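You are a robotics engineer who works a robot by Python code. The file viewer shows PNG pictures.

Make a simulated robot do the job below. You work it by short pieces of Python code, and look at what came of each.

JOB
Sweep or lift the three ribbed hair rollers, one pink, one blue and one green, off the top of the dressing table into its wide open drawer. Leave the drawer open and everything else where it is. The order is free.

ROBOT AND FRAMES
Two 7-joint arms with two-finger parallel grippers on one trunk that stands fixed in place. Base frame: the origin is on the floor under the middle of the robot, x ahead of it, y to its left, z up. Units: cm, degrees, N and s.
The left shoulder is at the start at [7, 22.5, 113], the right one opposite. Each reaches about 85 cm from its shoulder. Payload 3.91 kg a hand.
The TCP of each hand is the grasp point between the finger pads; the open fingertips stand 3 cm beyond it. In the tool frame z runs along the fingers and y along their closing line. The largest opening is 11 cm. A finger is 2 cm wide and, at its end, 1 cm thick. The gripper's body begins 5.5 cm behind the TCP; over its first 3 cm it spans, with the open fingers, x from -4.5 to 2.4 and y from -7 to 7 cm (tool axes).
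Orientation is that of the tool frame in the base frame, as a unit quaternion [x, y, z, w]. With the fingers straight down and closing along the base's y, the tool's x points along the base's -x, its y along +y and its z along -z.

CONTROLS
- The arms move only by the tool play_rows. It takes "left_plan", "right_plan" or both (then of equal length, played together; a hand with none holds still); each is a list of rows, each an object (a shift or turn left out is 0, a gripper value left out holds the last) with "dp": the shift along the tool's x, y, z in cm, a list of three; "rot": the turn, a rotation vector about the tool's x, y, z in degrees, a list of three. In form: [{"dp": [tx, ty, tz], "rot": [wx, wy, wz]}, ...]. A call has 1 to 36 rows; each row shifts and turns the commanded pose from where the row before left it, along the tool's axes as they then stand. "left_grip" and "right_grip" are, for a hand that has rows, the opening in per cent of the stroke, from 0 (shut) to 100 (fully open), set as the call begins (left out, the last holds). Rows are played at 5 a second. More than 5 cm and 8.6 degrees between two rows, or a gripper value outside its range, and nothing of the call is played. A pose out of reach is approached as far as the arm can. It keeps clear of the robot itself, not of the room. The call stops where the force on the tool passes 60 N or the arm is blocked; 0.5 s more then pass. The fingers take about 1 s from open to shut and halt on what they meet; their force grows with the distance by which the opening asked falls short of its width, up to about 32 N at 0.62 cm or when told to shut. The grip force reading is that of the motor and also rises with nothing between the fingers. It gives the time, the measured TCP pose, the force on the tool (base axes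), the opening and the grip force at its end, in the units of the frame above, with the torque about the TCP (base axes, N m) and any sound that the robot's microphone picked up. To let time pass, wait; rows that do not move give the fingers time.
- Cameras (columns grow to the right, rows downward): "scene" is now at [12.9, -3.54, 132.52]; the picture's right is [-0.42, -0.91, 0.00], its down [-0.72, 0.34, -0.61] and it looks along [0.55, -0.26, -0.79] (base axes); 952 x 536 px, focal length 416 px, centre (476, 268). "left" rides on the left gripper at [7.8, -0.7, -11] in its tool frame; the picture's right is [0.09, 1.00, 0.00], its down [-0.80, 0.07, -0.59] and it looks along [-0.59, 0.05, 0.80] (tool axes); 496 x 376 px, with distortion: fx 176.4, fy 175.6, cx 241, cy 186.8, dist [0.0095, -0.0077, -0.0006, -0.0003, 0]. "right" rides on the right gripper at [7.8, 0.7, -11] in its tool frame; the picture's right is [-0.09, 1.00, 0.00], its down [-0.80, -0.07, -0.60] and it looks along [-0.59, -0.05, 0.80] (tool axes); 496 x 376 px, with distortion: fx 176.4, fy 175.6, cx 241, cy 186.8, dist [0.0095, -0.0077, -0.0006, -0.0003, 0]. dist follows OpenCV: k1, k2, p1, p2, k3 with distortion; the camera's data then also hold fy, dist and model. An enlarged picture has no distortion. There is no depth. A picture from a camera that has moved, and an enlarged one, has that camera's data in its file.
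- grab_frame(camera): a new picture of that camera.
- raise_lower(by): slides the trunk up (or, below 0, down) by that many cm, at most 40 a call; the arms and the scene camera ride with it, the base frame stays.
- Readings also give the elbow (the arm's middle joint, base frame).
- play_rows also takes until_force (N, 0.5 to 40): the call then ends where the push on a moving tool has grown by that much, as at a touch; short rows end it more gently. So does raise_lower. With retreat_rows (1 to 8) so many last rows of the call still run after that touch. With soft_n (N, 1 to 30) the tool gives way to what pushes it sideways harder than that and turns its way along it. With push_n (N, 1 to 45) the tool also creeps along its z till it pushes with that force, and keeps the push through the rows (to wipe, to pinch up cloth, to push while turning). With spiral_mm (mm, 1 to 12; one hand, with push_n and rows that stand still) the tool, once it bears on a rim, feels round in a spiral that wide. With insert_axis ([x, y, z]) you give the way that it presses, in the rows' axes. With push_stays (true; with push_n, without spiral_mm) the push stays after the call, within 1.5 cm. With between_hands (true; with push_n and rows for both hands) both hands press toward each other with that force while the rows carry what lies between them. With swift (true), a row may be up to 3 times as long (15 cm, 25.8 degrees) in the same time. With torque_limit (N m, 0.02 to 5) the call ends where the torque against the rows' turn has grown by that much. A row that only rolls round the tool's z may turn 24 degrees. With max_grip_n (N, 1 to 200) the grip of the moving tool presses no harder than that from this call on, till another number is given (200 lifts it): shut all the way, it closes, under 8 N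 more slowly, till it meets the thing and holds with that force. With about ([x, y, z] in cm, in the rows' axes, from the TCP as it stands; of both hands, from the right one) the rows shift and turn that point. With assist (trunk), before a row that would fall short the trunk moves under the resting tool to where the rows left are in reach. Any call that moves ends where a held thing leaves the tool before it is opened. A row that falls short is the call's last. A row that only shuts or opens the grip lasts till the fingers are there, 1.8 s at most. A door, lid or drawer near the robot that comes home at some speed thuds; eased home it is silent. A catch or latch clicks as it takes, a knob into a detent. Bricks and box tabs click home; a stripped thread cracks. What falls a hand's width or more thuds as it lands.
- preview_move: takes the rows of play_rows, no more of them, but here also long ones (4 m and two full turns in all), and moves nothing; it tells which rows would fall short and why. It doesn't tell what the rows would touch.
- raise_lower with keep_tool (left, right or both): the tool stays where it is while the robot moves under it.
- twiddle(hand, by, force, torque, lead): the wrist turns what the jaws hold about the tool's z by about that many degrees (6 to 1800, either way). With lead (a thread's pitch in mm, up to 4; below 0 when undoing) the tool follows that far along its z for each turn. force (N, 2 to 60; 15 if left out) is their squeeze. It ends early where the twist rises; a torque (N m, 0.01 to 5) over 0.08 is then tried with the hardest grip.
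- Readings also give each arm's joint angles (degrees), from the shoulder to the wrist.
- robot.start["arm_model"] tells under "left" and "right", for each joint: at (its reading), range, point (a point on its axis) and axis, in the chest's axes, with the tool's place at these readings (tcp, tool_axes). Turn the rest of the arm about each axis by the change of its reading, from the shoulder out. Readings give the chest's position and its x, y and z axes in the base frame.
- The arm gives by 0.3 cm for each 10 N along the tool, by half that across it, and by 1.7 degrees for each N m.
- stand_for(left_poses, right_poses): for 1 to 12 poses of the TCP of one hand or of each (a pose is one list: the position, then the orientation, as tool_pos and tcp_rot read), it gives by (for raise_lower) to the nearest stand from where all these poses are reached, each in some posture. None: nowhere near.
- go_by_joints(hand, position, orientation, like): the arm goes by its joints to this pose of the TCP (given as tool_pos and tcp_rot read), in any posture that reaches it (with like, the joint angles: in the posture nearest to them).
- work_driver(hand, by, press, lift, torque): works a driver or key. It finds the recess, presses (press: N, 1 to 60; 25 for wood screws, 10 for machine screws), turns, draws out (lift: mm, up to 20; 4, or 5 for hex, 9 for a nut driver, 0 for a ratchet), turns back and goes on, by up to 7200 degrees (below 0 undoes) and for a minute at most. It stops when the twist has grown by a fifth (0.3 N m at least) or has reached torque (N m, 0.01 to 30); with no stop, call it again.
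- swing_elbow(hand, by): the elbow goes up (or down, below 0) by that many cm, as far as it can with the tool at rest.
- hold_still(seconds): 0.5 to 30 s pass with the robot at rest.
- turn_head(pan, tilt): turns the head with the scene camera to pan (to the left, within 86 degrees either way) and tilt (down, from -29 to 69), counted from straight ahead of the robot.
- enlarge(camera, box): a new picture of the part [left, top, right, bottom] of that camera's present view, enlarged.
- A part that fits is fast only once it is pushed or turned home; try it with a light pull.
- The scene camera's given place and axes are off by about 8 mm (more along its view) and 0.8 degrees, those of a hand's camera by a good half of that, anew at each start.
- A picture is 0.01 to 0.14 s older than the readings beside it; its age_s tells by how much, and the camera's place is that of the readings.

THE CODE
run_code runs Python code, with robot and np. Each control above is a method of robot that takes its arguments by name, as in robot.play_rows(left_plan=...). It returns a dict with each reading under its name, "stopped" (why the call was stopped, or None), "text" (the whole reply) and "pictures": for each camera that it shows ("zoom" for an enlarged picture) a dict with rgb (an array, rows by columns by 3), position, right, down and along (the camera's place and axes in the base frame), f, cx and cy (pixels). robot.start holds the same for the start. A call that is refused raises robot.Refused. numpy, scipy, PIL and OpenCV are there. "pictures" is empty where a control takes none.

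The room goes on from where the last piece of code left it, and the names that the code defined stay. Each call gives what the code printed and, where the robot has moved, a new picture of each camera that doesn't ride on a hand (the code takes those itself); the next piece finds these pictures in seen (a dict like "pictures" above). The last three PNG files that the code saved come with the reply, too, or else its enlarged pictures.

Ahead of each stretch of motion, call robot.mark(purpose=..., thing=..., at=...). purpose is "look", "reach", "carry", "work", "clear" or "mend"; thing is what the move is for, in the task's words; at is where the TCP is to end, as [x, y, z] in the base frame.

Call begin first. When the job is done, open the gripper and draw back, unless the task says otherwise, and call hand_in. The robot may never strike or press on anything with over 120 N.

Request:
begin()

```text
The code runs in /workdir/runs/start0.
time_s: 0.0
left_tool_pos: [56.09, 16.73, 107.19]
left_tcp_rot: [0.0, 1.0, 0.0, 0.0]
left_force: [0.3, 0.8, 0.3]
left_moment: [-0.01, -0.02, 0.01]
left_finger_gap: 10.97
left_grip_force: 0.0
left_joint angles: [133.7, 17.1, -128.1, 72.5, -83.7, 45.6, 133.6]
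left_elbow: [28.7, 29.87, 132.03]
right_tool_pos: [42.89, -25.68, 101.53]
right_tcp_rot: [0.001, 1.0, 0.0, -0.001]
right_force: [0.6, -0.2, -0.2]
right_moment: [0.0, 0.01, -0.02]
right_finger_gap: 10.99
right_grip_force: 0.0
right_joint angles: [-23.5, 138.0, 35.0, 116.6, -68.8, 38.2, 148.8]
right_elbow: [17.4, -41.58, 133.63]
trunk travel left (down, up): [-62.5, 31.5]
chest position: [0.47, -0.04, 113.02]
chest axes: [[1.0, -0.0002, -0.0041], [0.0002, 1.0, 0.0006], [0.0041, -0.0006, 1.0]]
head pan, tilt: [-25.1, 52.2]
at 0 s; pictures: scene
```

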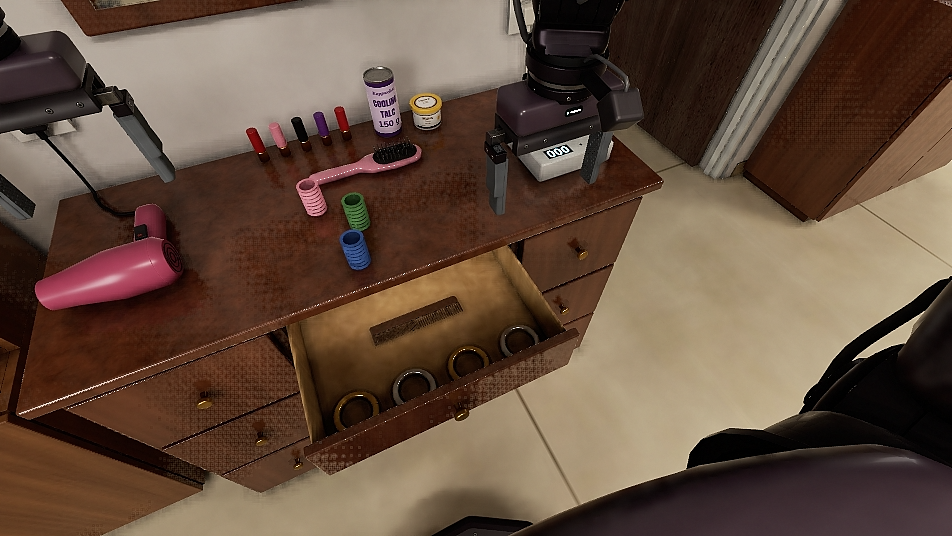

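```python
import numpy as np
from PIL import Image
s=robot.start
print(s.keys())
p=s['pictures']['scene']
print({k:v for k,v in p.items() if k!='rgb'})
print(s['arm_model'])
L=robot.grab_frame(camera='left'); R=robot.grab_frame(camera='right')
for n,r in (('left',L),('right',R)):
    q=r['pictures'][n]
    print({k:v for k,v in q.items() if k!='rgb'})
    Image.fromarray(q['rgb']).resize((992,752),Image.LANCZOS).save(n+'0.png')
z=robot.enlarge(camera='scene',box=[270,150,430,290])
Z0=z['pictures']['zoom']
print({k:v for k,v in Z0.items() if k!='rgb'},Z0['rgb'].shape)
Image.fromarray(Z0['rgb']).save('z0.png')
```

```text
dict_keys(['stopped', 'text', 'time_s', 'left_tool_pos', 'left_tcp_rot', 'left_force', 'left_moment', 'left_finger_gap', 'left_grip_force', 'left_joint angles', 'left_elbow', 'right_tool_pos', 'right_tcp_rot', 'right_force', 'right_moment', 'right_finger_gap', 'right_grip_force', 'right_joint angles', 'right_elbow', 'trunk travel left (down, up)', 'chest position', 'chest axes', 'head pan, tilt', 'pictures', 'arm_model'])
{'position': array([ 12.9 ,  -3.54, 132.52]), 'right': array([-0.4249, -0.9052,  0.0012]), 'down': array([-0.7179,  0.3362, -0.6096]), 'along': array([ 0.5515, -0.2599, -0.7927]), 'f': 416.2, 'cx': 476.0, 'cy': 268.0, 'age_s': 0.139}
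{'left': {'at': [133.71, 17.12, -128.09, 72.51, -83.7, 45.57, 133.59], 'range': [[-66.0, 170.0], [-23.0, 147.0], [-147.0, 147.0], [2.0, 144.0], [-84.0, 84.0], [-115.0, 115.0], [-172.0, 172.0]], 'point': [[6.54, 15.57, 0.04], [6.54, 22.57, 0.03], [12.73, 25.22, 6.0], [28.37, 29.91, 19.36], [51.39, 13.0, 18.78], [55.12, 16.87, 13.56], [55.16, 16.87, 8.06]], 'axis': [[0.0, -1.0, 0.0006], [-0.694, 0.0005, 0.72], [-0.6881, -0.2949, -0.663], [0.4155, 0.589, -0.6931], [-0.4775, -0.5073, -0.7174], [-0.724, 0.6898, -0.0059], [-0.0075, 0.0007, 1.0]], 'slides': [False, False, False, False, False, False, False], 'tcp': [55.27, 16.86, -5.44], 'tool_axes': [[-1.0, 0.0004, -0.0075], [0.0004, 1.0, -0.0007], [0.0075, -0.0007, -1.0]]}, 'right': {'at': [-23.52, 138.05, 35.0, 116.56, -68.76, 38.23, 148.79], 'range': [[-66.0, 170.0], [-23.0, 147.0], [-147.0, 147.0], [2.0, 144.0], [-84.0, 84.0], [-115.0, 115.0], [-172.0, 172.0]], 'point': [[6.54, -15.43, 0.06], [6.54, -22.43, 0.06], [9.18, -28.44, 6.21], [17.16, -41.62, 20.62], [37.8, -23.04, 13.88], [41.81, -25.46, 8.02], [41.85, -25.46, 2.52]], 'axis': [[0.0, -1.0, 0.0006], [-0.9186, 0.0002, 0.3953], [0.294, -0.6681, 0.6836], [-0.3104, 0.6097, 0.7294], [0.6671, -0.4068, 0.624], [0.5187, 0.8549, 0.0029], [0.0072, -0.001, -1.0]], 'slides': [False, False, False, False, False, False, False], 'tcp': [41.94, -25.48, -10.98], 'tool_axes': [[-1.0, 0.0007, -0.0072], [0.0007, 1.0, -0.001], [0.0072, -0.001, -1.0]]}}
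{'position': array([ 48.37,  15.92, 118.15]), 'right': array([-0.0892,  0.996 ,  0.0011]), 'down': array([0.8015, 0.071 , 0.5938]), 'along': array([ 0.5913,  0.0539, -0.8047]), 'f': 176.4, 'cx': 241.0, 'cy': 186.8, 'fy': 175.6, 'dist': array([ 0.0095, -0.0077, -0.0006, -0.0003,  0.    ]), 'model': 'radial', 'age_s': 0.13}
{'position': array([ 34.89, -24.91, 112.45]), 'right': array([8.960e-02, 9.959e-01, 5.000e-04]), 'down': array([ 0.8022, -0.0724,  0.5926]), 'along': array([ 0.5902, -0.0526, -0.8055]), 'f': 176.4, 'cx': 241.0, 'cy': 186.8, 'fy': 175.6, 'dist': array([ 0.0095, -0.0077, -0.0006, -0.0003,  0.    ]), 'model': 'radial', 'age_s': 0.114}
{'position': array([ 12.9 ,  -3.54, 132.52]), 'right': array([-0.4249, -0.9052,  0.0012]), 'down': array([-0.7179,  0.3362, -0.6096]), 'along': array([ 0.5515, -0.2599, -0.7927]), 'f': 1593.5, 'cx': 958.4, 'cy': 451.8, 'age_s': 0.139} (536, 952, 3)
at 0 s; pictures: left0.png, right0.png, z0.png
```

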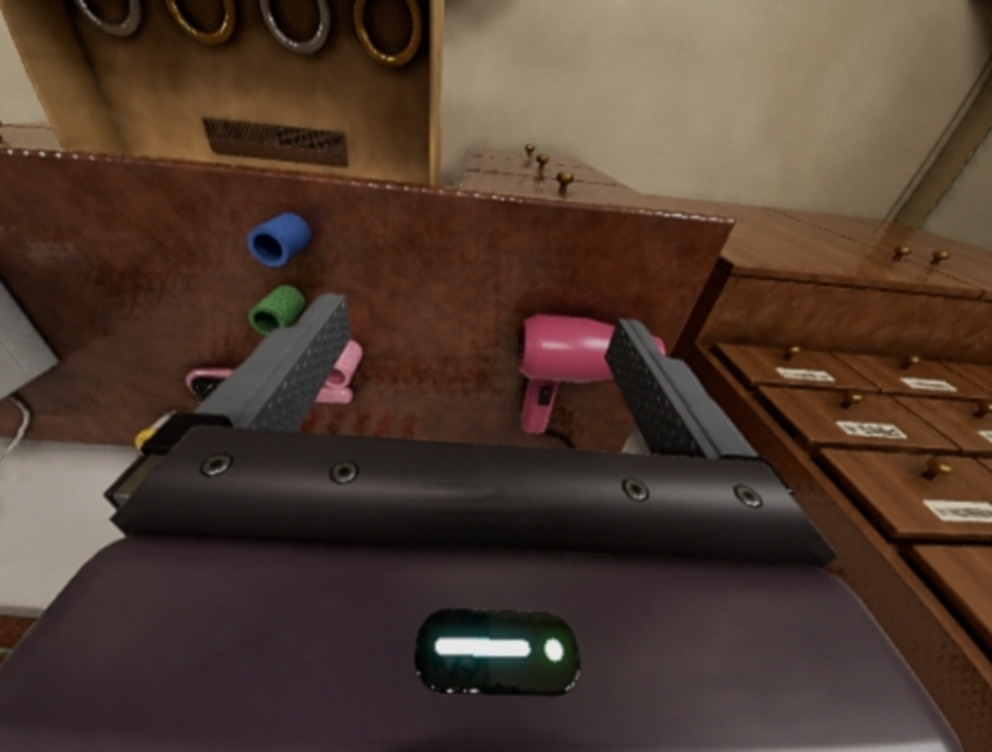

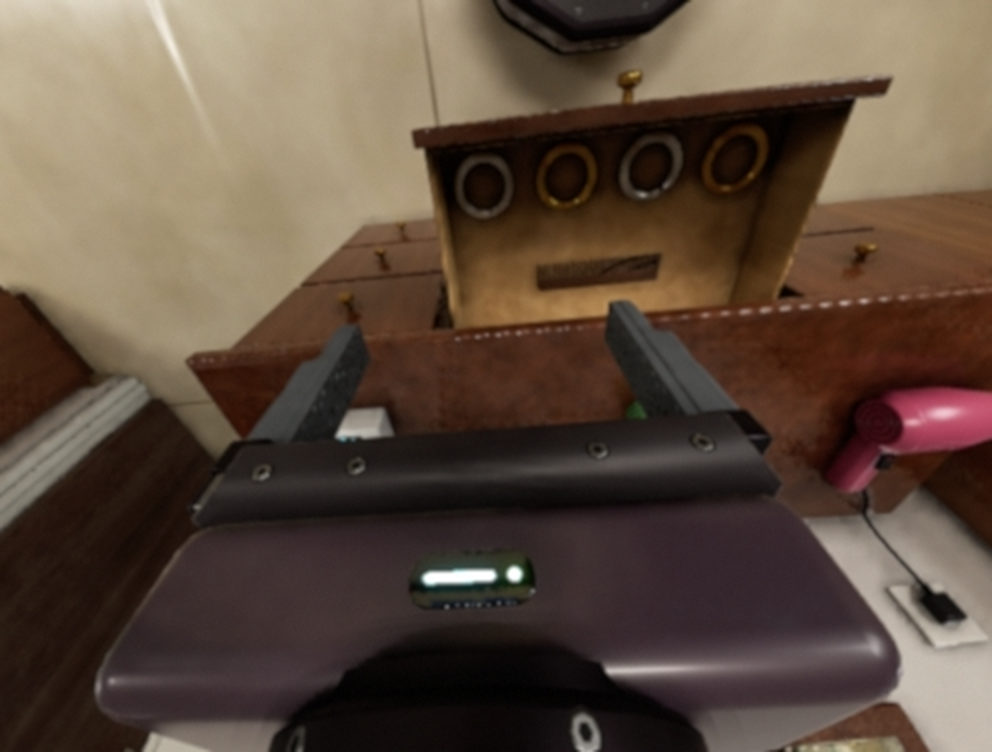

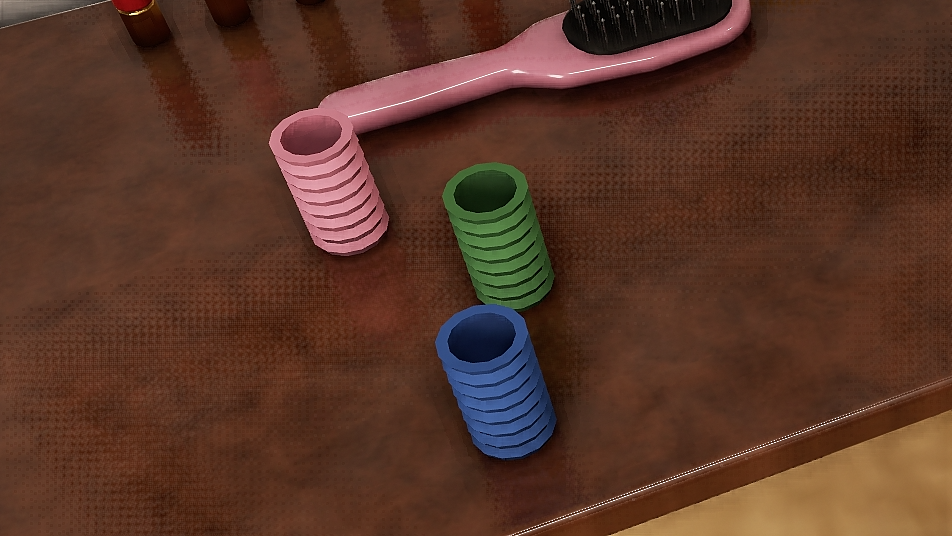

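```python
def zoom(cam,box,name):
    z=robot.enlarge(camera=cam,box=box)['pictures']['zoom']
    Image.fromarray(z['rgb']).save(name+'.png'); print(name,z['rgb'].shape,z['f'],z['cx'],z['cy'],z['right'],z['along'])
    return z
ZL=zoom('left',[90,90,210,210],'zl')
ZD=zoom('scene',[270,220,600,480],'zd')
ZR=zoom('right',[190,20,460,200],'zr')
S0=p; L0=L['pictures']['left']; R0=R['pictures']['right']
```

```text
zl (375, 496, 3) 550.6 531.0 302.3 [-0.0892  0.996   0.0011] [ 0.5913  0.0539 -0.8047]
zd (536, 952, 3) 858.0 560.5 99.0 [-0.4249 -0.9052  0.0012] [ 0.5515 -0.2599 -0.7927]
zr (375, 496, 3) 317.1 91.5 329.8 [8.960e-02 9.959e-01 5.000e-04] [ 0.5902 -0.0526 -0.8055]
at 0 s; pictures: zl.png, zd.png, zr.png
```

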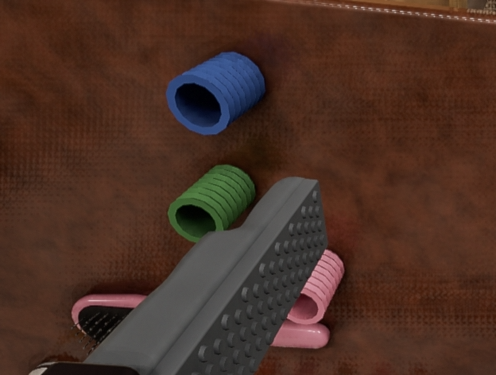

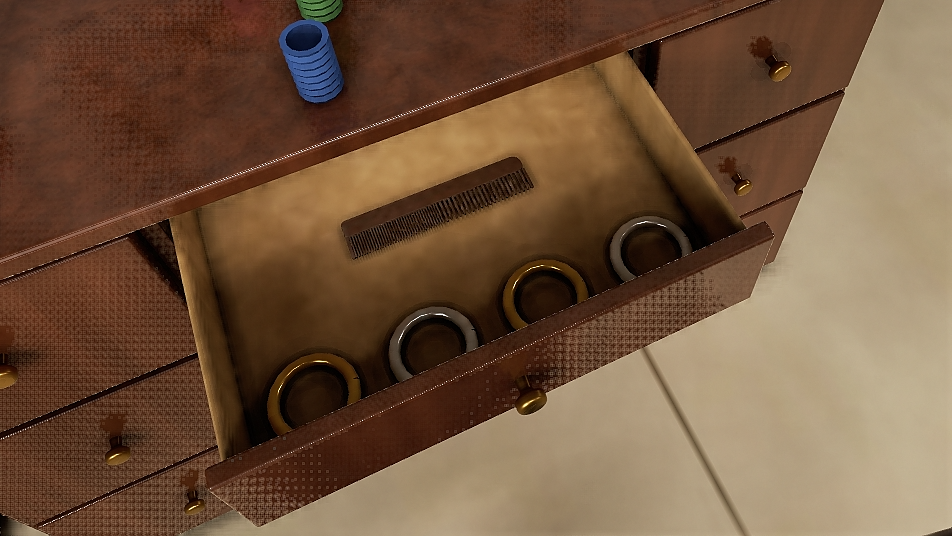

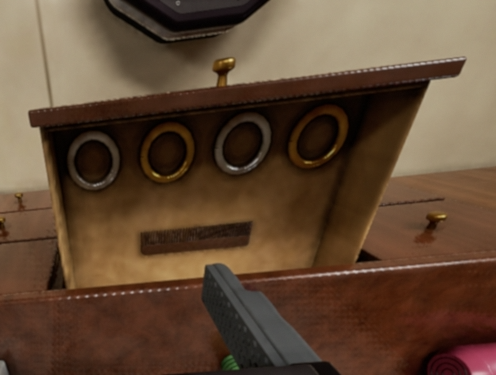

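```python
import cv2
def ray(P,u,v):
    if 'dist' in P and P.get('dist') is not None:
        K=np.array([[P['f'],0,P['cx']],[0,P.get('fy',P['f']),P['cy']],[0,0,1.]])
        x,y=cv2.undistortPoints(np.array([[[u,v]]],float),K,np.array(P['dist'],float))[0,0]
    else:
        x=(u-P['cx'])/P['f']; y=(v-P['cy'])/P['f']
    d=x*np.array(P['right'])+y*np.array(P['down'])+np.array(P['along'])
    return np.array(P['position'],float),d/np.linalg.norm(d)
def tri(*obs):
    A=np.zeros((3,3));b=np.zeros(3);rs=[ray(*o) for o in obs]
    for o,d in rs:
        M=np.eye(3)-np.outer(d,d);A+=M;b+=M@o
    X=np.linalg.solve(A,b)
    return X.round(2),[round(float(np.linalg.norm(np.cross(X-o,d))),2) for o,d in rs]
def onz(P,u,v,z):
    o,d=ray(P,u,v); return (o+d*(z-o[2])/d[2]).round(2)
def proj(P,X):
    v=np.array(X,float)-P['position']; zc=v@P['along']
    return np.array([P['cx']+P['f']*(v@P['right'])/zc,P['cy']+P.get('fy',P['f'])*(v@P['down'])/zc]).round(1)
print('blue top',tri((Z0,482,337),(ZL,198,104)))
print('green top',tri((Z0,485,192),(ZL,195,220)))
print('pink top',tri((Z0,311,136),(ZL,301,307)))
print('blue bottom?',tri((Z0,511,427),(ZL,238,78)))
print('comb corners', tri((ZD,353,259),(ZR,253,221),(L0,346/2,132/2)), tri((ZD,535,187),(ZR,140,233),(L0,202/2,118/2)))
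print('bangle1',tri((ZD,314,398),(ZR,318,136),(L0,388/2,25/2)))
print('bangle2',tri((ZD,434,347),(ZR,243,143)))
print('bangle3',tri((ZD,545,299),(ZR,167,152)))
print('bangle4',tri((ZD,650,252),(ZR,93,159)))
print('drawer front top left outer',tri((ZD,208,486),(ZR,466,58)))
print('drawer front top right outer',tri((ZD,774,235),(ZR,29,112)))
print('knob',tri((ZD,531,402),(ZR,224,64)))
print('table corner right',tri((S0,662,182),(R0,188/2,358/2)))
print('table corner left',tri((S0,18,415),(L0,733/2,220/2)))
```

```text
blue top (array([60.94, -4.23, 82.89]), [0.31, 0.31])
green top (array([69.41, -6.64, 82.86]), [0.3, 0.3])
pink top (array([76.88, -0.36, 82.59]), [0.25, 0.25])
blue bottom? (array([60.8 , -4.12, 77.16]), [0.29, 0.29])
comb corners (array([52.24, -1.55, 63.44]), [0.43, 0.18, 0.59]) (array([ 52.21, -19.03,  63.89]), [0.43, 0.35, 0.49])
bangle1 (array([41.68,  4.65, 63.59]), [0.27, 0.14, 0.39])
bangle2 (array([41.52, -5.57, 64.44]), [0.05, 0.05])
bangle3 (array([ 41.6 , -15.5 ,  64.38]), [0.16, 0.16])
bangle4 (array([ 41.4 , -25.42,  65.15]), [0.2, 0.2])
drawer front top left outer (array([35.28, 11.14, 72.68]), [0.17, 0.17])
drawer front top right outer (array([ 35.22, -31.69,  73.68]), [0.55, 0.55])
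knob (array([ 33.18, -10.48,  67.71]), [0.22, 0.22])
table corner right (array([ 56.86, -65.91,  74.73]), [0.89, 0.89])
table corner left (array([55.41, 44.2 , 76.53]), [0.25, 0.25])
at 0 s; pictures: none, as the robot has not moved
```

```python
from scipy.spatial.transform import Rotation as Rot, Slerp
for z in (76.0,76.5,77):
    print(z,'edge',onz(Z0,520,534,z),onz(Z0,945,381,z),onz(ZL,270,1,z),onz(ZL,490,20,z),onz(ZR,80,297,z),onz(ZR,450,263,z))
    print('   base front pts',onz(Z0,519,458,z),onz(Z0,518,309,z),onz(Z0,353,255,z))
print('brush end',tri((Z0,322,108),(ZL,328,335)), onz(Z0,360,125,77.5),onz(Z0,500,85,77.5))
print('lipsticks',[onz(S0,u,v,76.4) for u,v in [(264,158),(286,154),(306,148),(327,142),(346,136)]],'talc',onz(S0,388,130,76.4))
print('comb',[onz(ZD,u,v,63.8) for u,v in [(353,259),(535,187),(342,222),(518,156)]])
print('bangle far edges',[onz(ZD,u,v,64.2) for u,v in [(305,353),(425,307),(535,260),(640,216)]])
print('side walls top',onz(ZD,172,220,72),onz(ZD,222,455,72),onz(ZD,627,53,72),onz(ZD,743,228,72))
print('front inner',onz(ZD,205,469,73),onz(ZD,766,222,73))
def ori(t,yaw,flip=True):
    t=np.radians(t)
    z=np.array([np.sin(t),0,-np.cos(t)]); x=np.array([np.cos(t),0,np.sin(t)])*(1 if flip else -1)
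    return Rot.from_euler('z',yaw,degrees=True)*Rot.from_matrix(np.c_[x,np.cross(z,x),z])
for t in (25,30,35,40,45):
  for yaw in (0,15):
    q=list(ori(t,yaw).as_quat())
    r=robot.stand_for(right_poses=[[76.5,-0.4,81.3]+q,[76.5,-0.4,85]+q,[49,-10,68.3]+q])
    print(t,yaw,r['text'])
zg=zoom('scene',[440,0,700,230],'zg')
```

```text
76.0 edge [56.18 -3.1  76.  ] [ 56.23 -23.27  76.  ] [55.64 -1.13 76.  ] [55.48 13.77 76.  ] [ 56.08 -28.33  76.  ] [55.37 17.77 76.  ]
   base front pts [60.22 -4.18 76.  ] [69.03 -6.59 76.  ] [76.01 -0.2  76.  ]
76.5 edge [55.8 -3.1 76.5] [ 55.85 -23.09  76.5 ] [55.56 -0.93 76.5 ] [55.39 13.79 76.5 ] [ 55.79 -28.28  76.5 ] [55.09 17.18 76.5 ]
   base front pts [59.8  -4.17 76.5 ] [68.53 -6.56 76.5 ] [75.45 -0.22 76.5 ]
77 edge [55.42 -3.1  77.  ] [ 55.46 -22.92  77.  ] [55.47 -0.72 77.  ] [55.31 13.82 77.  ] [ 55.5  -28.23  77.  ] [54.81 16.59 77.  ]
   base front pts [59.38 -4.17 77.  ] [68.03 -6.54 77.  ] [74.89 -0.25 77.  ]
brush end (array([84.26, -0.79, 77.89]), [0.69, 0.69]) [83.58 -2.63 77.5 ] [ 83.62 -10.02  77.5 ]
lipsticks [array([97.91,  6.43, 76.4 ]), array([97.32,  1.95, 76.4 ]), array([97.62, -2.37, 76.4 ]), array([97.83, -7.01, 76.4 ]), array([ 98.23, -11.38,  76.4 ])] talc [ 96.43 -20.64  76.4 ]
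comb [array([52.34, -1.89, 63.8 ]), array([ 52.31, -19.49,  63.8 ]), array([56.36, -2.07, 63.8 ]), array([ 56.19, -19.43,  63.8 ])]
bangle far edges [array([45.57,  4.12, 64.2 ]), array([45.19, -6.11, 64.2 ]), array([ 45.24, -16.34,  64.2 ]), array([ 45.22, -26.78,  64.2 ])]
side walls top [57.14 10.05 72.  ] [37.27 10.15 72.  ] [ 57.26 -31.26  72.  ] [ 37.08 -31.05  72.  ]
front inner [36.46 11.12 73.  ] [ 36.36 -32.53  73.  ]
25 0 by: None
25 15 by: None
30 0 by: None
30 15 by: None
35 0 by: None
35 15 by: -10.0
40 0 by: -10.0
40 15 by: -10.0
45 0 by: -10.0
45 15 by: -10.0
zg (536, 952, 3) 970.0 256.9 624.6 [-0.4249 -0.9052  0.0012] [ 0.5515 -0.2599 -0.7927]
at 0 s; pictures: scene, zg.png
```

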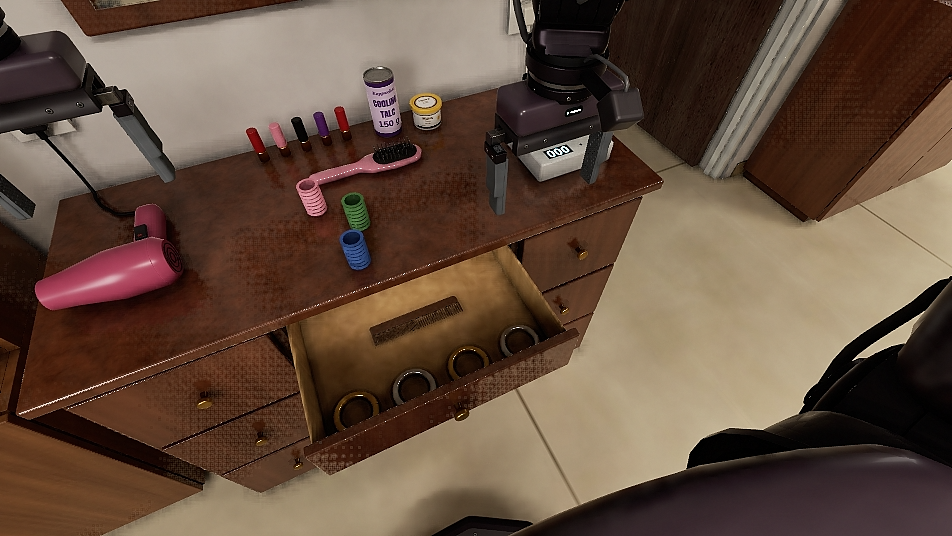

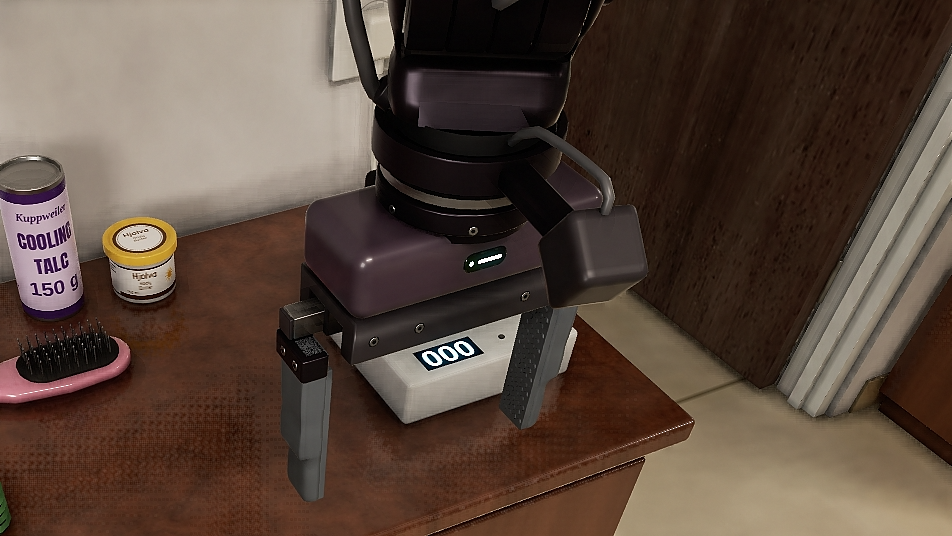

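```python
from scipy.optimize import least_squares
AM=s['arm_model']
def fk(side,q,chest=np.array([0.47,-0.04,113.02]),pts=False):
    m=AM[side]; Rm=np.eye(3); T=np.zeros(3); P=[]
    for i in range(7):
        a=np.array(m['axis'][i]); a=a/np.linalg.norm(a); pt=np.array(m['point'][i])
        P.append(Rm@pt+T)
        Ri=Rot.from_rotvec(a*np.radians(q[i]-m['at'][i])).as_matrix()
        T=Rm@(pt-Ri@pt)+T; Rm=Rm@Ri
    C=np.array(s['chest axes']).T
    pos=C@(Rm@np.array(m['tcp'])+T)+chest; ax=C@Rm@np.array(m['tool_axes']).T
    if pts: return pos,ax,[C@x+chest for x in P]
    return pos,ax
print(fk('right',AM['right']['at']))
def ik(side,pos,R_,dz=0,q0=None,w=1e-3):
    m=AM[side]; lo,hi=np.array(m['range']).T; q0=np.array(m['at']) if q0 is None else np.array(q0)
    q0=np.clip(q0,lo+1.01,hi-1.01)
    ch=np.array([0.47,-0.04,113.02+dz])
    def f(q):
        p_,a=fk(side,q,ch); return np.r_[p_-pos,20*(Rot.from_matrix(a)*R_.inv()).as_rotvec(),w*(q-q0)]
    r=least_squares(f,q0,bounds=(lo+1,hi-1),max_nfev=100)
    return r.x,np.linalg.norm(r.fun[:6])
rng=np.random.default_rng(0)
for side in ('right',):
 for flip in (True,False):
  for t in (30,35,40,45):
    for dz in (0,-10,-15):
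        q0=np.array(AM[side]['at']); 
        if flip: q0[6]=-30
        q,e=ik(side,np.array([76.5,-0.4,81.3]),ori(t,12,flip),dz,q0)
        print(side,flip,t,dz,q.round(0),round(e,2),fk(side,q,np.array([0.47,0,113+dz]),True)[2][3].round(0))
```

```text
(array([ 42.359886, -25.5218  , 101.852758]), array([[-1.00002938e+00,  8.95900000e-04,  3.09980000e-03],
       [ 9.04320000e-04,  1.00000046e+00, -4.01440000e-04],
       [-3.09958000e-03, -4.02870000e-04, -1.00003012e+00]]))
right True 30 0 [-65. 146.  44.  94. -17.  -4. -43.] 19.16 [ 31. -38. 123.]
right True 30 -10 [-65. 146.  54.  91. -25.  -2. -45.] 15.42 [ 31. -38. 113.]
right True 30 -15 [-65. 146.  59.  89. -30.  -1. -46.] 14.21 [ 31. -38. 108.]
right True 35 0 [-65. 146.  44.  95. -15.  -6. -44.] 18.78 [ 31. -38. 123.]
right True 35 -10 [-65. 146.  53.  92. -23.  -5. -45.] 14.83 [ 31. -38. 113.]
right True 35 -15 [-65. 146.  59.  90. -27.  -4. -46.] 13.53 [ 31. -38. 108.]
right True 40 0 [-65. 146.  43.  96. -13.  -8. -45.] 18.47 [ 31. -38. 123.]
right True 40 -10 [-65. 146.  52.  92. -20.  -7. -46.] 14.33 [ 31. -38. 113.]
right True 40 -15 [-65. 146.  58.  91. -25.  -7. -47.] 12.92 [ 31. -38. 108.]
right True 45 0 [-65. 146.  42.  96. -11. -11. -46.] 18.26 [ 31. -38. 123.]
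right True 45 -10 [-65. 146.  51.  93. -18. -10. -47.] 13.92 [ 31. -38. 113.]
right True 45 -15 [-65. 146.  57.  92. -22.  -9. -48.] 12.39 [ 31. -38. 108.]
right False 30 0 [-65. 146.  44.  94. -17.  -4. 137.] 19.17 [ 31. -38. 123.]
right False 30 -10 [-65. 146.  54.  91. -25.  -2. 135.] 15.42 [ 31. -38. 113.]
right False 30 -15 [-65. 146.  59.  89. -30.  -1. 134.] 14.22 [ 31. -38. 108.]
right False 35 0 [-65. 146.  44.  95. -15.  -6. 136.] 18.78 [ 31. -38. 123.]
right False 35 -10 [-65. 146.  53.  92. -23.  -5. 135.] 14.84 [ 31. -38. 113.]
right False 35 -15 [-65. 146.  59.  90. -27.  -4. 134.] 13.53 [ 31. -38. 108.]
right False 40 0 [-65. 146.  43.  96. -13.  -8. 135.] 18.48 [ 31. -38. 123.]
right False 40 -10 [-65. 146.  52.  92. -20.  -7. 134.] 14.34 [ 31. -38. 113.]
right False 40 -15 [-65. 146.  58.  91. -25.  -7. 133.] 12.92 [ 31. -38. 108.]
right False 45 0 [-65. 146.  42.  96. -11. -11. 134.] 18.26 [ 31. -38. 123.]
right False 45 -10 [-65. 146.  51.  93. -18. -10. 133.] 13.92 [ 31. -38. 113.]
right False 45 -15 [-65. 146.  57.  92. -22.  -9. 132.] 12.39 [ 31. -38. 108.]
at 0 s; pictures: none, as the robot has not moved
```

```python
def mask(img,col):
    h=cv2.cvtColor(img,cv2.COLOR_RGB2HSV).astype(int)
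    H,S,V=h[...,0],h[...,1],h[...,2]
    if col=='blue': m=(H>95)&(H<130)&(S>70)
    if col=='green': m=(H>40)&(H<80)&(S>60)
    if col=='pink': m=((H>160)|(H<2))&(S>40)&(S<150)&(V>110)
    m=cv2.morphologyEx(m.astype(np.uint8),cv2.MORPH_CLOSE,np.ones((5,5),np.uint8))
    n,lab,st,_=cv2.connectedComponentsWithStats(m)
    k=1+np.argmax(st[1:,4]); return (lab==k)
ang=np.linspace(0,2*np.pi,48,endpoint=False); DIR=np.c_[np.cos(ang),np.sin(ang)]
def projN(P,X):
    v=np.array(X,float)-P['position']; zc=v@P['along']
    return np.c_[P['cx']+P['f']*(v@P['right'])/zc,P['cy']+P.get('fy',P['f'])*(v@P['down'])/zc]
def cyl(x,y,z0,h,r):
    a=np.linspace(0,2*np.pi,90); c=np.c_[x+r*np.cos(a),y+r*np.sin(a)]
    return np.r_[np.c_[c,np.full(90,z0)],np.c_[c,np.full(90,z0+h)]]
def sup(m):
    v,u=np.nonzero(m); return (np.c_[u+.5,v+.5]@DIR.T).max(0)+0.3
for P,nm in ((Z0,'scene'),(ZL,'left')):
    sp=sup(mask(P['rgb'],'blue'))
    r=least_squares(lambda a:(projN(P,cyl(a[0],a[1],77.0,a[2],a[3]))@DIR.T).max(0)-sp,[61,-4,6,2])
    print(nm,r.x.round(2),np.abs(r.fun).max())
sp=sup(mask(Z0['rgb'],'green'))
r=least_squares(lambda a:(projN(Z0,cyl(a[0],a[1],77.0,a[2],a[3]))@DIR.T).max(0)-sp,[69,-6,6,2],loss='soft_l1');print(r.x.round(2))
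print([onz(Z0,u,v,82.6) for u,v in [(482,337),(485,192),(311,136)]])
print([onz(ZL,u,v,82.6) for u,v in [(198,104),(195,220),(301,307)]])
# fingertip check of scene camera
for side in ('right',):
    P0=np.array(s['right_tool_pos'])
    print(proj(zg,P0+[0,5.5,-3]),proj(zg,P0+[0,-5.5,-3]),proj(zg,P0+[-1,5.5,-3]),proj(zg,P0+[-1,-5.5,-3]))
```

```text
scene [61.21 -4.43  5.94  1.88] 0.8886301925147677
left [60.78 -3.93  5.95  1.88] 1.0485046703100807
[69.75 -6.85  5.95  1.85]
[array([61.56, -4.44, 82.6 ]), array([70.1 , -6.84, 82.6 ]), array([77.23, -0.48, 82.6 ])]
[array([60.81, -4.1 , 82.6 ]), array([69.28, -6.52, 82.6 ]), array([76.6 , -0.14, 82.6 ])]
[303.1 494.7] [491.2 431.2] [312.4 507.9] [502. 443.]
at 0 s; pictures: none, as the robot has not moved
```

```python
side='left'
for flip in (True,):
  for t in (30,35,40,45):
   for yaw in (0,-15):
    for dz in (0,-10,-15):
        q0=np.array(AM[side]['at']); 
        if flip: q0[6]=-40
        q,e=ik(side,np.array([76.5,-0.2,81.3]),ori(t,yaw,flip),dz,q0)
        print(side,flip,t,yaw,dz,q.round(0),round(e,2),fk(side,q,np.array([0.47,0,113+dz]),True)[2][3].round(0))
print()
for t in (35,40,45):
  for y in (0,-9,-18):
    for dz in (0,-10,-15):
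        q0=np.array(AM[side]['at']); q0[6]=-40
        q,e=ik(side,np.array([48.8,y,68]),ori(t,0,True),dz,q0)
        print(t,y,dz,q.round(0),round(e,2),[a.round(0) for a in fk(side,q,np.array([0.47,0,113+dz]),True)[2][3:6]])
```

```text
left True 30 0 0 [  83.  -20. -146.   11.  -41.   24.  -29.] 1.26 [ 34.  11. 108.]
left True 30 0 -10 [  94.  -21. -146.   14.  -48.   33.  -30.] 0.47 [ 35.  11. 103.]
left True 30 0 -15 [ 100.  -21. -146.   15.  -50.   36.  -30.] 0.5 [ 35.  11. 101.]
left True 30 -15 0 [  83.  -18. -146.   11.  -34.   30.  -41.] 0.44 [ 35.  12. 108.]
left True 30 -15 -10 [  99.  -14. -143.   25.  -39.   33.  -38.] 0.0 [ 36.  14. 106.]
left True 30 -15 -15 [ 104.  -14. -143.   26.  -41.   37.  -38.] 0.0 [ 35.  14. 104.]
left True 35 0 0 [  82.  -21. -146.   10.  -40.   20.  -28.] 0.33 [ 34.  11. 107.]
left True 35 0 -10 [  99.  -16. -140.   27.  -46.   21.  -27.] 0.0 [ 35.  13. 106.]
left True 35 0 -15 [ 104.  -16. -140.   28.  -48.   25.  -27.] 0.0 [ 35.  13. 104.]
left True 35 -15 0 [  88.  -12. -139.   25.  -32.   18.  -41.] 0.0 [ 36.  15. 110.]
left True 35 -15 -10 [ 101.   -8. -133.   36.  -40.   19.  -42.] 0.0 [ 36.  17. 107.]
left True 35 -15 -15 [ 106.   -8. -132.   37.  -43.   22.  -42.] 0.0 [ 36.  17. 105.]
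left True 40 0 0 [  87.  -16. -140.   24.  -38.    7.  -27.] 0.0 [ 35.  13. 110.]
left True 40 0 -10 [ 101.  -12. -134.   37.  -45.    8.  -27.] 0.0 [ 36.  15. 107.]
left True 40 0 -15 [ 106.  -11. -133.   38.  -48.   12.  -27.] 0.0 [ 35.  15. 105.]
left True 40 -15 0 [  90.   -7. -134.   35.  -30.    7.  -42.] 0.0 [ 37.  17. 112.]
left True 40 -15 -10 [ 102.   -3. -130.   45.  -36.    9.  -41.] 0.0 [ 36.  19. 108.]
left True 40 -15 -15 [ 108.   -3. -129.   46.  -40.   12.  -41.] 0.0 [ 36.  19. 106.]
left True 45 0 0 [  89.  -13. -137.   33.  -36.   -3.  -26.] 0.0 [ 36.  15. 111.]
left True 45 0 -10 [ 102.   -9. -132.   44.  -43.   -0.  -25.] 0.0 [ 36.  17. 108.]
left True 45 0 -15 [ 108.   -8. -131.   46.  -46.    3.  -25.] 0.0 [ 35.  17. 106.]
left True 45 -15 0 [  91.   -4. -133.   42.  -25.   -1.  -41.] 0.0 [ 37.  19. 112.]
left True 45 -15 -10 [ 103.   -0. -129.   52.  -32.    1.  -39.] 0.0 [ 37.  21. 109.]
left True 45 -15 -15 [ 108.    0. -128.   53.  -36.    4.  -39.] 0.0 [ 36.  21. 106.]

35 0 0 [  89.   -2. -135.   90.  -46.  -36.    3.] 0.0 [array([ 37.,  20., 111.]), array([38., -0., 91.]), array([38.,  0., 84.])]
35 0 -10 [ 104.    1. -128.  102.  -56.  -29.   10.] 0.0 [array([ 36.,  22., 109.]), array([37., -1., 91.]), array([38.,  0., 84.])]
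35 0 -15 [ 111.    3. -125.  107.  -59.  -24.   12.] 0.0 [array([ 36.,  23., 107.]), array([36., -1., 91.]), array([38.,  0., 84.])]
35 -9 0 [  86.  -18. -134.   74.  -52.  -28.    7.] 0.0 [array([ 35.,  12., 110.]), array([37., -9., 91.]), array([38., -9., 84.])]
35 -9 -10 [ 102.  -15. -126.   87.  -59.  -21.   14.] 0.0 [array([ 35.,  13., 108.]), array([ 36., -10.,  91.]), array([38., -9., 84.])]
35 -9 -15 [ 109.  -13. -122.   92.  -62.  -17.   15.] 0.0 [array([ 35.,  14., 106.]), array([ 35., -10.,  91.]), array([38., -9., 84.])]
35 -18 0 [  66.  -22. -109.   50.  -56.  -45.  -23.] 0.0 [array([ 31.,  10., 101.]), array([ 39., -16.,  91.]), array([ 38., -18.,  84.])]
35 -18 -10 [  83.  -22. -107.   63.  -71.  -34.   -5.] 0.0 [array([34., 10., 99.]), array([ 38., -18.,  91.]), array([ 38., -18.,  84.])]
35 -18 -15 [  91.  -22. -106.   67.  -75.  -28.    0.] 0.0 [array([34., 10., 98.]), array([ 37., -18.,  91.]), array([ 38., -18.,  84.])]
40 0 0 [  88.   -4. -137.   90.  -47.  -42.    5.] 0.0 [array([ 37.,  19., 111.]), array([37., -0., 90.]), array([37.,  0., 83.])]
40 0 -10 [ 103.   -1. -130.  103.  -57.  -35.   13.] 0.0 [array([ 37.,  21., 109.]), array([36., -1., 90.]), array([37.,  0., 83.])]
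40 0 -15 [ 110.    1. -126.  108.  -61.  -30.   15.] 0.0 [array([ 36.,  22., 107.]), array([35., -1., 90.]), array([37.,  0., 83.])]
40 -9 0 [  85.  -19. -135.   75.  -53.  -33.   10.] 0.0 [array([ 35.,  11., 109.]), array([ 36., -10.,  90.]), array([37., -9., 83.])]
40 -9 -10 [ 102.  -17. -128.   88.  -61.  -26.   17.] 0.0 [array([ 35.,  12., 107.]), array([ 35., -10.,  90.]), array([37., -9., 83.])]
40 -9 -15 [ 109.  -15. -123.   93.  -63.  -22.   19.] 0.0 [array([ 34.,  13., 106.]), array([ 34., -10.,  90.]), array([37., -9., 83.])]
40 -18 0 [  65.  -22. -111.   52.  -53.  -49.  -21.] 0.0 [array([ 31.,  10., 101.]), array([ 38., -16.,  90.]), array([ 37., -18.,  83.])]
40 -18 -10 [  81.  -22. -108.   64.  -71.  -41.   -4.] 0.0 [array([34., 10., 98.]), array([ 37., -18.,  90.]), array([ 37., -18.,  83.])]
40 -18 -15 [  89.  -22. -106.   69.  -76.  -35.    2.] 0.0 [array([34., 10., 97.]), array([ 36., -18.,  90.]), array([ 37., -18.,  83.])]
45 0 0 [  87.   -5. -138.   90.  -48.  -48.    8.] 0.0 [array([ 37.,  18., 110.]), array([36., -1., 89.]), array([35.,  0., 81.])]
45 0 -10 [ 102.   -3. -131.  104.  -59.  -41.   17.] 0.0 [array([ 37.,  20., 108.]), array([35., -1., 89.]), array([35.,  0., 81.])]
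45 0 -15 [ 110.   -1. -127.  109.  -63.  -35.   20.] 0.0 [array([ 36.,  20., 107.]), array([34., -1., 89.]), array([35.,  0., 81.])]
45 -9 0 [  84.  -21. -137.   74.  -54.  -39.   13.] 0.0 [array([ 34.,  10., 109.]), array([ 34., -10.,  89.]), array([35., -9., 81.])]
45 -9 -10 [ 101.  -19. -129.   89.  -62.  -31.   21.] 0.0 [array([ 35.,  11., 107.]), array([ 33., -10.,  89.]), array([35., -9., 81.])]
45 -9 -15 [ 109.  -17. -125.   94.  -65.  -27.   23.] 0.0 [array([ 34.,  12., 106.]), array([ 33., -10.,  88.]), array([35., -9., 81.])]
45 -18 0 [  64.  -22. -113.   53.  -50.  -55.  -21.] 0.0 [array([ 31.,  10., 101.]), array([ 36., -16.,  89.]), array([ 35., -18.,  81.])]
45 -18 -10 [  79.  -22. -108.   65.  -71.  -49.   -3.] 0.0 [array([33., 10., 97.]), array([ 36., -18.,  89.]), array([ 35., -18.,  81.])]
45 -18 -15 [  86.  -22. -105.   69.  -78.  -44.    3.] 0.0 [array([34., 10., 96.]), array([ 35., -18.,  89.]), array([ 35., -18.,  81.])]
at 0 s; pictures: none, as the robot has not moved
```

```python
state={'pos':np.array(s['left_tool_pos'],float),'R':Rot.from_quat(s['left_tcp_rot'])}
def upd(r):
    state['pos']=np.array(r['left_tool_pos'],float); state['R']=Rot.from_quat(r['left_tcp_rot']); state['r']=r
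    print('stop',r['stopped'],'t',r['time_s'],'pos',r['left_tool_pos'],'rot',r['left_tcp_rot'],'F',r['left_force'],'gap',r['left_finger_gap'],'grip',r['left_grip_force'],'q',r['left_joint angles'],'elbow',r['left_elbow'])
    return r
def rows_of(poses,p0=None,R0_=None):
    p0=state['pos'] if p0 is None else p0; R0_=state['R'] if R0_ is None else R0_
    out=[]
    for p_,R_ in poses:
        out.append({'dp':[float(x) for x in R0_.inv().apply(np.array(p_)-p0)],'rot':[float(x) for x in (R0_.inv()*R_).as_rotvec(degrees=True)]})
        p0=np.array(p_,float);R0_=R_
    print(len(out),'rows; max',round(max(np.linalg.norm(r['dp']) for r in out),2),round(max(np.linalg.norm(r['rot']) for r in out),2))
    return out
def ease(n,a=0.18):
    u=(np.arange(n)+.5)/n; v=np.minimum(1,np.minimum(u,1-u)/a+0.15); return np.cumsum(v)/v.sum()
def bez(P,u):
    P=[np.array(x,float) for x in P]
    while len(P)>1: P=[(1-u)*a+u*b for a,b in zip(P[:-1],P[1:])]
    return P[0]
Rb=ori(30,-12); zb=Rb.apply([0,0,1])
Gb=np.array([60.9,-4.1,81.5]); pre=Gb-8*zb
n=25
poses=[]
for u in ease(n,0.14):
    R_=ori(30*u,-12)*Rot.from_euler('z',168*(1-u),degrees=True)
    poses.append((bez([state['pos'],[54,6,103],pre-5*zb,pre],u),R_))
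print((ori(0,-12)*Rot.from_euler('z',168,degrees=True)).as_quat(),pre)
rowsA=rows_of(poses)
pv=robot.preview_move(left_plan=rowsA); print(pv['text'])
q=np.array(AM['left']['at'])
for p_,R_ in poses[::3]:
    q,e=ik('left',p_,R_,0,q); print(p_.round(1),q.round(0),round(e,2),[a.round(0) for a in fk('left',q,pts=True)[2][3:6]])
```

```text
[-1.38777878e-17 -1.00000000e+00  0.00000000e+00  0.00000000e+00] [56.9874096  -3.26835324 88.42820323]
25 rows; max 1.56 7.59
left hand would fall short: row 6, 7, 8, 9, 10, 11, 12, 13, 14, 15, 16, 17, 18, 19, 20, 21, 22, 23, 24 (row 6: joint 5, 7 at its end (1 is at the shoulder); short by 1.6 cm and 8.0 degrees; another posture of the arm reaches the last pose; with assist the robot looks for a place from which the rows are in reach)
[ 56.   16.3 107. ] [ 133.   17. -128.   72.  -83.   45.  137.] 0.0 [array([ 29.,  30., 132.]), array([ 52.,  13., 131.]), array([ 56.,  16., 126.])]
[ 55.4  12.9 105.4] [ 130.   19. -120.   78.  -81.   38.  164.] 0.0 [array([ 30.,  30., 131.]), array([ 50.,  11., 130.]), array([ 54.,  13., 124.])]
[ 55.   9. 103.] [ 125.    8. -123.   63.  -83.   45.  171.] 5.19 [array([ 32.,  25., 129.]), array([ 54.,   7., 128.]), array([ 58.,  10., 123.])]
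[ 54.8   5.5 100.3] [ 117.  -12. -146.   37.  -83.   72.  171.] 10.99 [array([ 34.,  15., 125.]), array([ 59.,   2., 123.]), array([ 63.,   8., 120.])]
[54.9  2.4 97.4] [  96.  -19. -146.    3.  -83.   74.  171.] 16.78 [array([ 35.,  12., 114.]), array([ 62.,   3., 118.]), array([ 65.,   9., 114.])]
[55.2 -0.1 94.5] [ 88. -20.   4.   3. -48. -99. 171.] 12.66 [array([ 35.,  12., 114.]), array([ 62.,   3., 113.]), array([ 65.,  -4., 113.])]
[55.7 -1.9 91.8] [ 86. -22.  -0.   3. -22. -93. 171.] 14.01 [array([ 35.,  11., 113.]), array([ 61.,   1., 110.]), array([ 67.,  -5., 110.])]
[56.5 -3.  89.5] [ 83. -22.   3.   3.   1. -87. 171.] 15.03 [array([ 35.,  11., 112.]), array([ 61.,   1., 108.]), array([ 68.,  -2., 107.])]
[57.  -3.3 88.4] [ 82. -22.   6.   3.  14. -83. 171.] 15.38 [array([ 35.,  11., 111.]), array([ 61.,   1., 107.]), array([ 68.,  -0., 106.])]
at 0 s; pictures: scene
```

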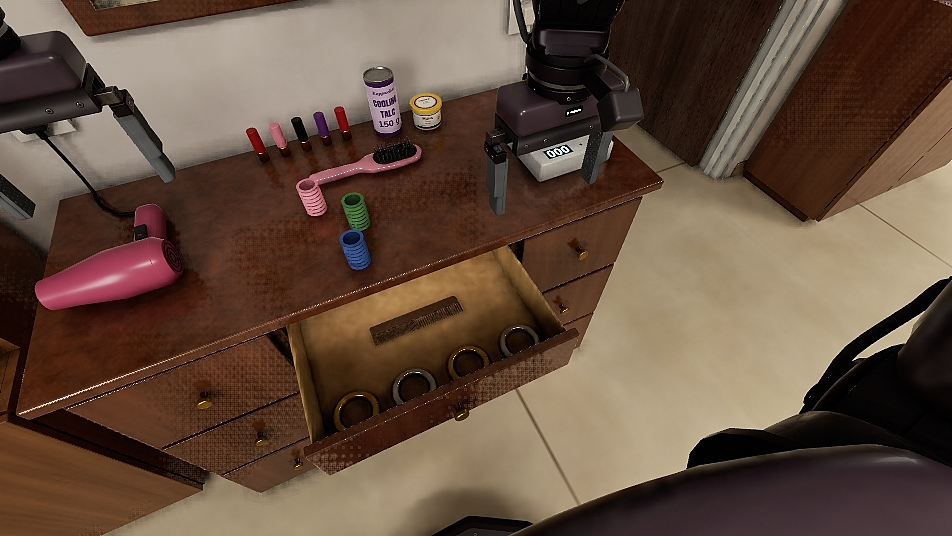

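```python
n=27
poses=[]
for u in ease(n,0.12):
    R_=ori(30*u,-12)*Rot.from_euler('z',-192*(1-u),degrees=True)
    poses.append((bez([state['pos'],[55,6,102],pre-5*zb,pre],u),R_))
rowsA=rows_of(poses)
pv=robot.preview_move(left_plan=rowsA); print(pv['text'])
q=np.array(AM['left']['at'])
for p_,R_ in poses[::3]+[poses[-1]]:
    q,e=ik('left',p_,R_,0,q); print(p_.round(1),q.round(0),round(e,2),[a.round(0) for a in fk('left',q,pts=True)[2][3:6]])
# whole-job reach check
Rg=ori(32,-12);Rp=ori(37,-14)
chk=[(Gb,Rb),(Gb+[0,0,2.5],Rb),([49,-10,83],Rb),([48.8,-13,68],Rb),([48,-12,82],Rb),([69.4,-6.6,81.5],Rg),([69.4,-6.6,84],Rg),([49,-6,83],Rg),([48.8,-6.3,68],ori(32,-5)),([48,-6,82],Rg),([76.7,-0.2,81.5],Rp),([76.7,-0.2,84],Rp),([49,0,83],Rp),([48.8,0.5,68],ori(37,0))]
pv=robot.preview_move(left_plan=rows_of(poses[2::3]+chk)); print(pv['text'])
```

```text
27 rows; max 1.45 7.87
every row is in reach
[ 56.   16.3 107. ] [ 133.   16. -128.   72.  -83.   46.  132.] 0.0 [array([ 29.,  29., 132.]), array([ 52.,  13., 131.]), array([ 56.,  16., 126.])]
[ 55.7  13.1 105.3] [ 133.   17. -126.   79.  -75.   42.  123.] 0.0 [array([ 29.,  30., 132.]), array([ 50.,  11., 130.]), array([ 55.,  13., 124.])]
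[ 55.5   9.5 102.9] [ 133.   16. -126.   85.  -67.   37.  111.] 0.0 [array([ 29.,  29., 132.]), array([ 48.,   8., 127.]), array([ 53.,  10., 122.])]
[ 55.3   6.3 100.5] [ 132.   13. -127.   89.  -59.   32.   96.] 0.0 [array([ 30.,  28., 132.]), array([ 47.,   6., 125.]), array([ 52.,   7., 119.])]
[55.2  3.3 97.9] [ 132.    9. -129.   91.  -52.   27.   81.] 0.0 [array([ 30.,  26., 132.]), array([ 46.,   4., 122.]), array([ 51.,   4., 116.])]
[55.3  0.9 95.4] [ 132.    5. -132.   93.  -45.   22.   64.] 0.0 [array([ 30.,  24., 132.]), array([ 45.,   3., 119.]), array([ 50.,   2., 113.])]
[55.6 -1.1 93. ] [ 132.   -1. -136.   94.  -38.   17.   47.] 0.0 [array([ 30.,  21., 132.]), array([ 44.,   1., 116.]), array([ 49.,   0., 111.])]
[56.  -2.5 90.8] [ 132.   -6. -141.   94.  -31.   13.   29.] 0.0 [array([ 30.,  18., 132.]), array([ 44.,   0., 114.]), array([ 48.,  -1., 108.])]
[56.7 -3.2 88.9] [ 132.  -12. -146.   94.  -25.    8.   11.] 0.0 [array([ 30.,  15., 131.]), array([ 43.,  -0., 112.]), array([ 48.,  -1., 106.])]
[57.  -3.3 88.4] [ 131.  -12. -146.   94.  -26.    7.    4.] 0.0 [array([ 30.,  15., 131.]), array([ 43.,  -0., 111.]), array([ 48.,  -1., 105.])]
23 rows; max 29.28 23.62
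every row is in reach
at 0 s; pictures: scene
```

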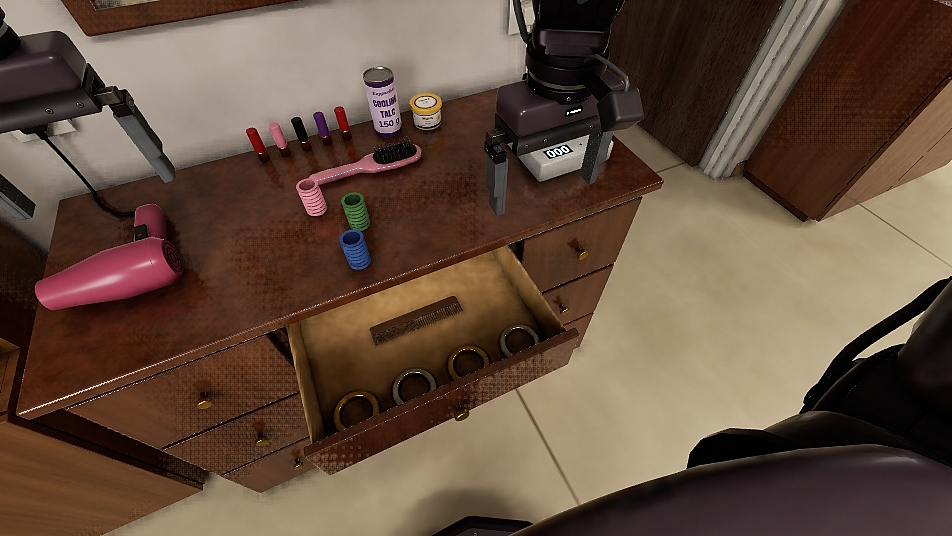

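```python
robot.mark(purpose='reach',thing='blue hair roller',at=[float(x) for x in Gb])
r=upd(robot.play_rows(left_plan=rowsA,left_grip=68))
print(pre,Rb.as_quat())
L1=robot.grab_frame(camera='left')['pictures']['left']
Image.fromarray(L1['rgb']).resize((992,752),Image.LANCZOS).save('l1.png')
print([proj(L1,x) for x in ([60.9,-4.1,82.9],[69.4,-6.6,82.9],[76.7,-0.2,82.9])])
```

```text
stop None t 6.4 pos [56.88, -3.27, 88.41] rot [0.961, -0.102, 0.255, 0.027] F [0.2, 0.1, -0.3] gap 7.48 grip 0.0 q [118.0, 3.0, -126.8, 92.4, -47.1, -2.8, -11.9] elbow [34.32, 22.22, 125.92]
[56.9874096  -3.26835324 88.42820323] [ 0.96063438 -0.10096674  0.25740121  0.02705396]
[array([240.6, 140.1]), array([253.9,  50.5]), array([176.4, -25.2])]
at 6 s; pictures: scene, l1.png
```

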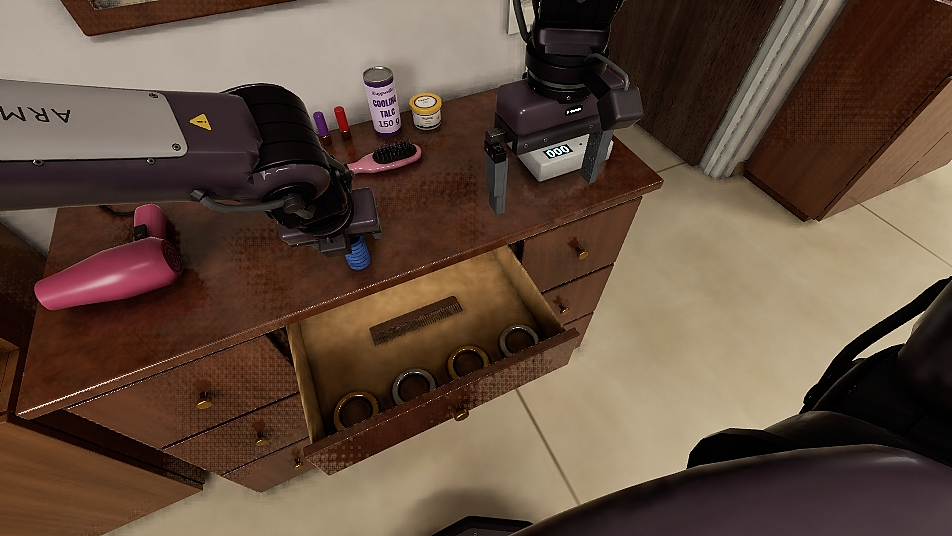

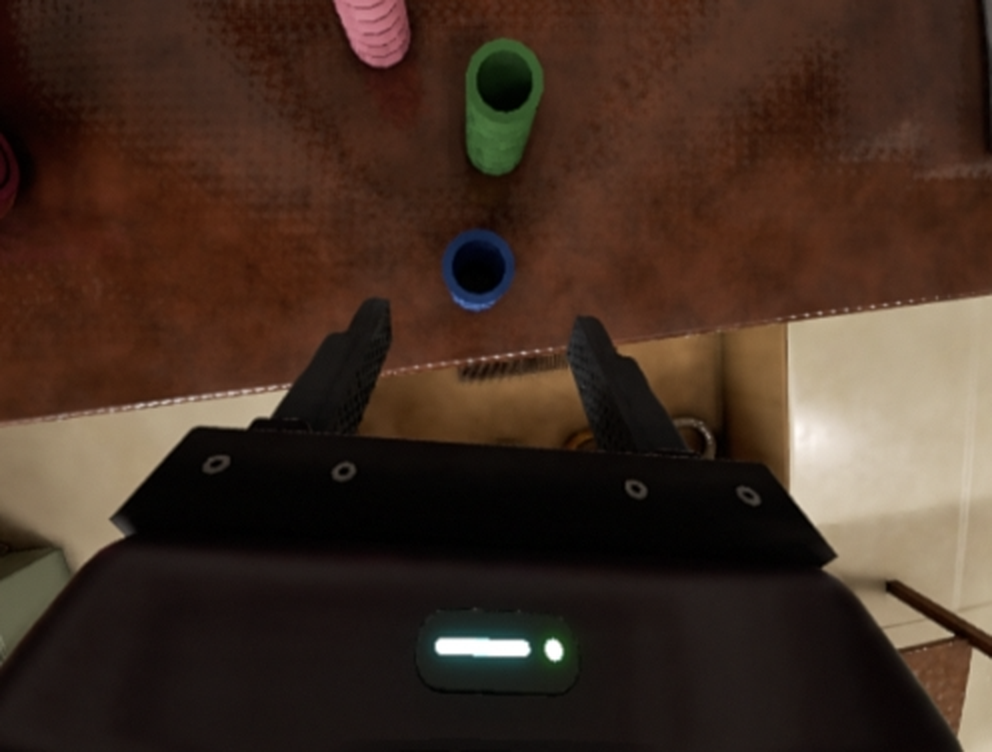

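```python
Z1=zoom('left',[140,0,340,200],'z1')
Z1b=zoom('left',[160,140,420,250],'z1b')
ZS1=zoom('scene',[260,170,420,300],'zs1')
st1=dict(state)
for col in ('blue','green'):
    sp=sup(mask(Z1['rgb'],col))
    r=least_squares(lambda a:(projN(Z1,cyl(a[0],a[1],a[2],5.95,1.88))@DIR.T).max(0)-sp,[61 if col=='blue' else 69,-4,77],loss='soft_l1')
    print(col,r.x.round(2),np.abs(r.fun).max())
```

```text
z1 (375, 496, 3) 329.2 249.6 350.3 [-0.135  -0.9899  0.044 ] [-0.1223 -0.0274 -0.9921]
z1b (375, 496, 3) 336.7 154.2 171.6 [-0.135  -0.9899  0.044 ] [-0.1223 -0.0274 -0.9921]
zs1 (536, 952, 3) 1716.1 1036.7 404.1 [-4.248e-01 -9.053e-01  6.000e-04] [ 0.5516 -0.2593 -0.7928]
blue [61.54 -4.06 77.18] 0.6814373920305314
green [70.17 -6.53 77.08] 0.6806185330959806
at 6 s; pictures: z1.png, z1b.png, zs1.png
```

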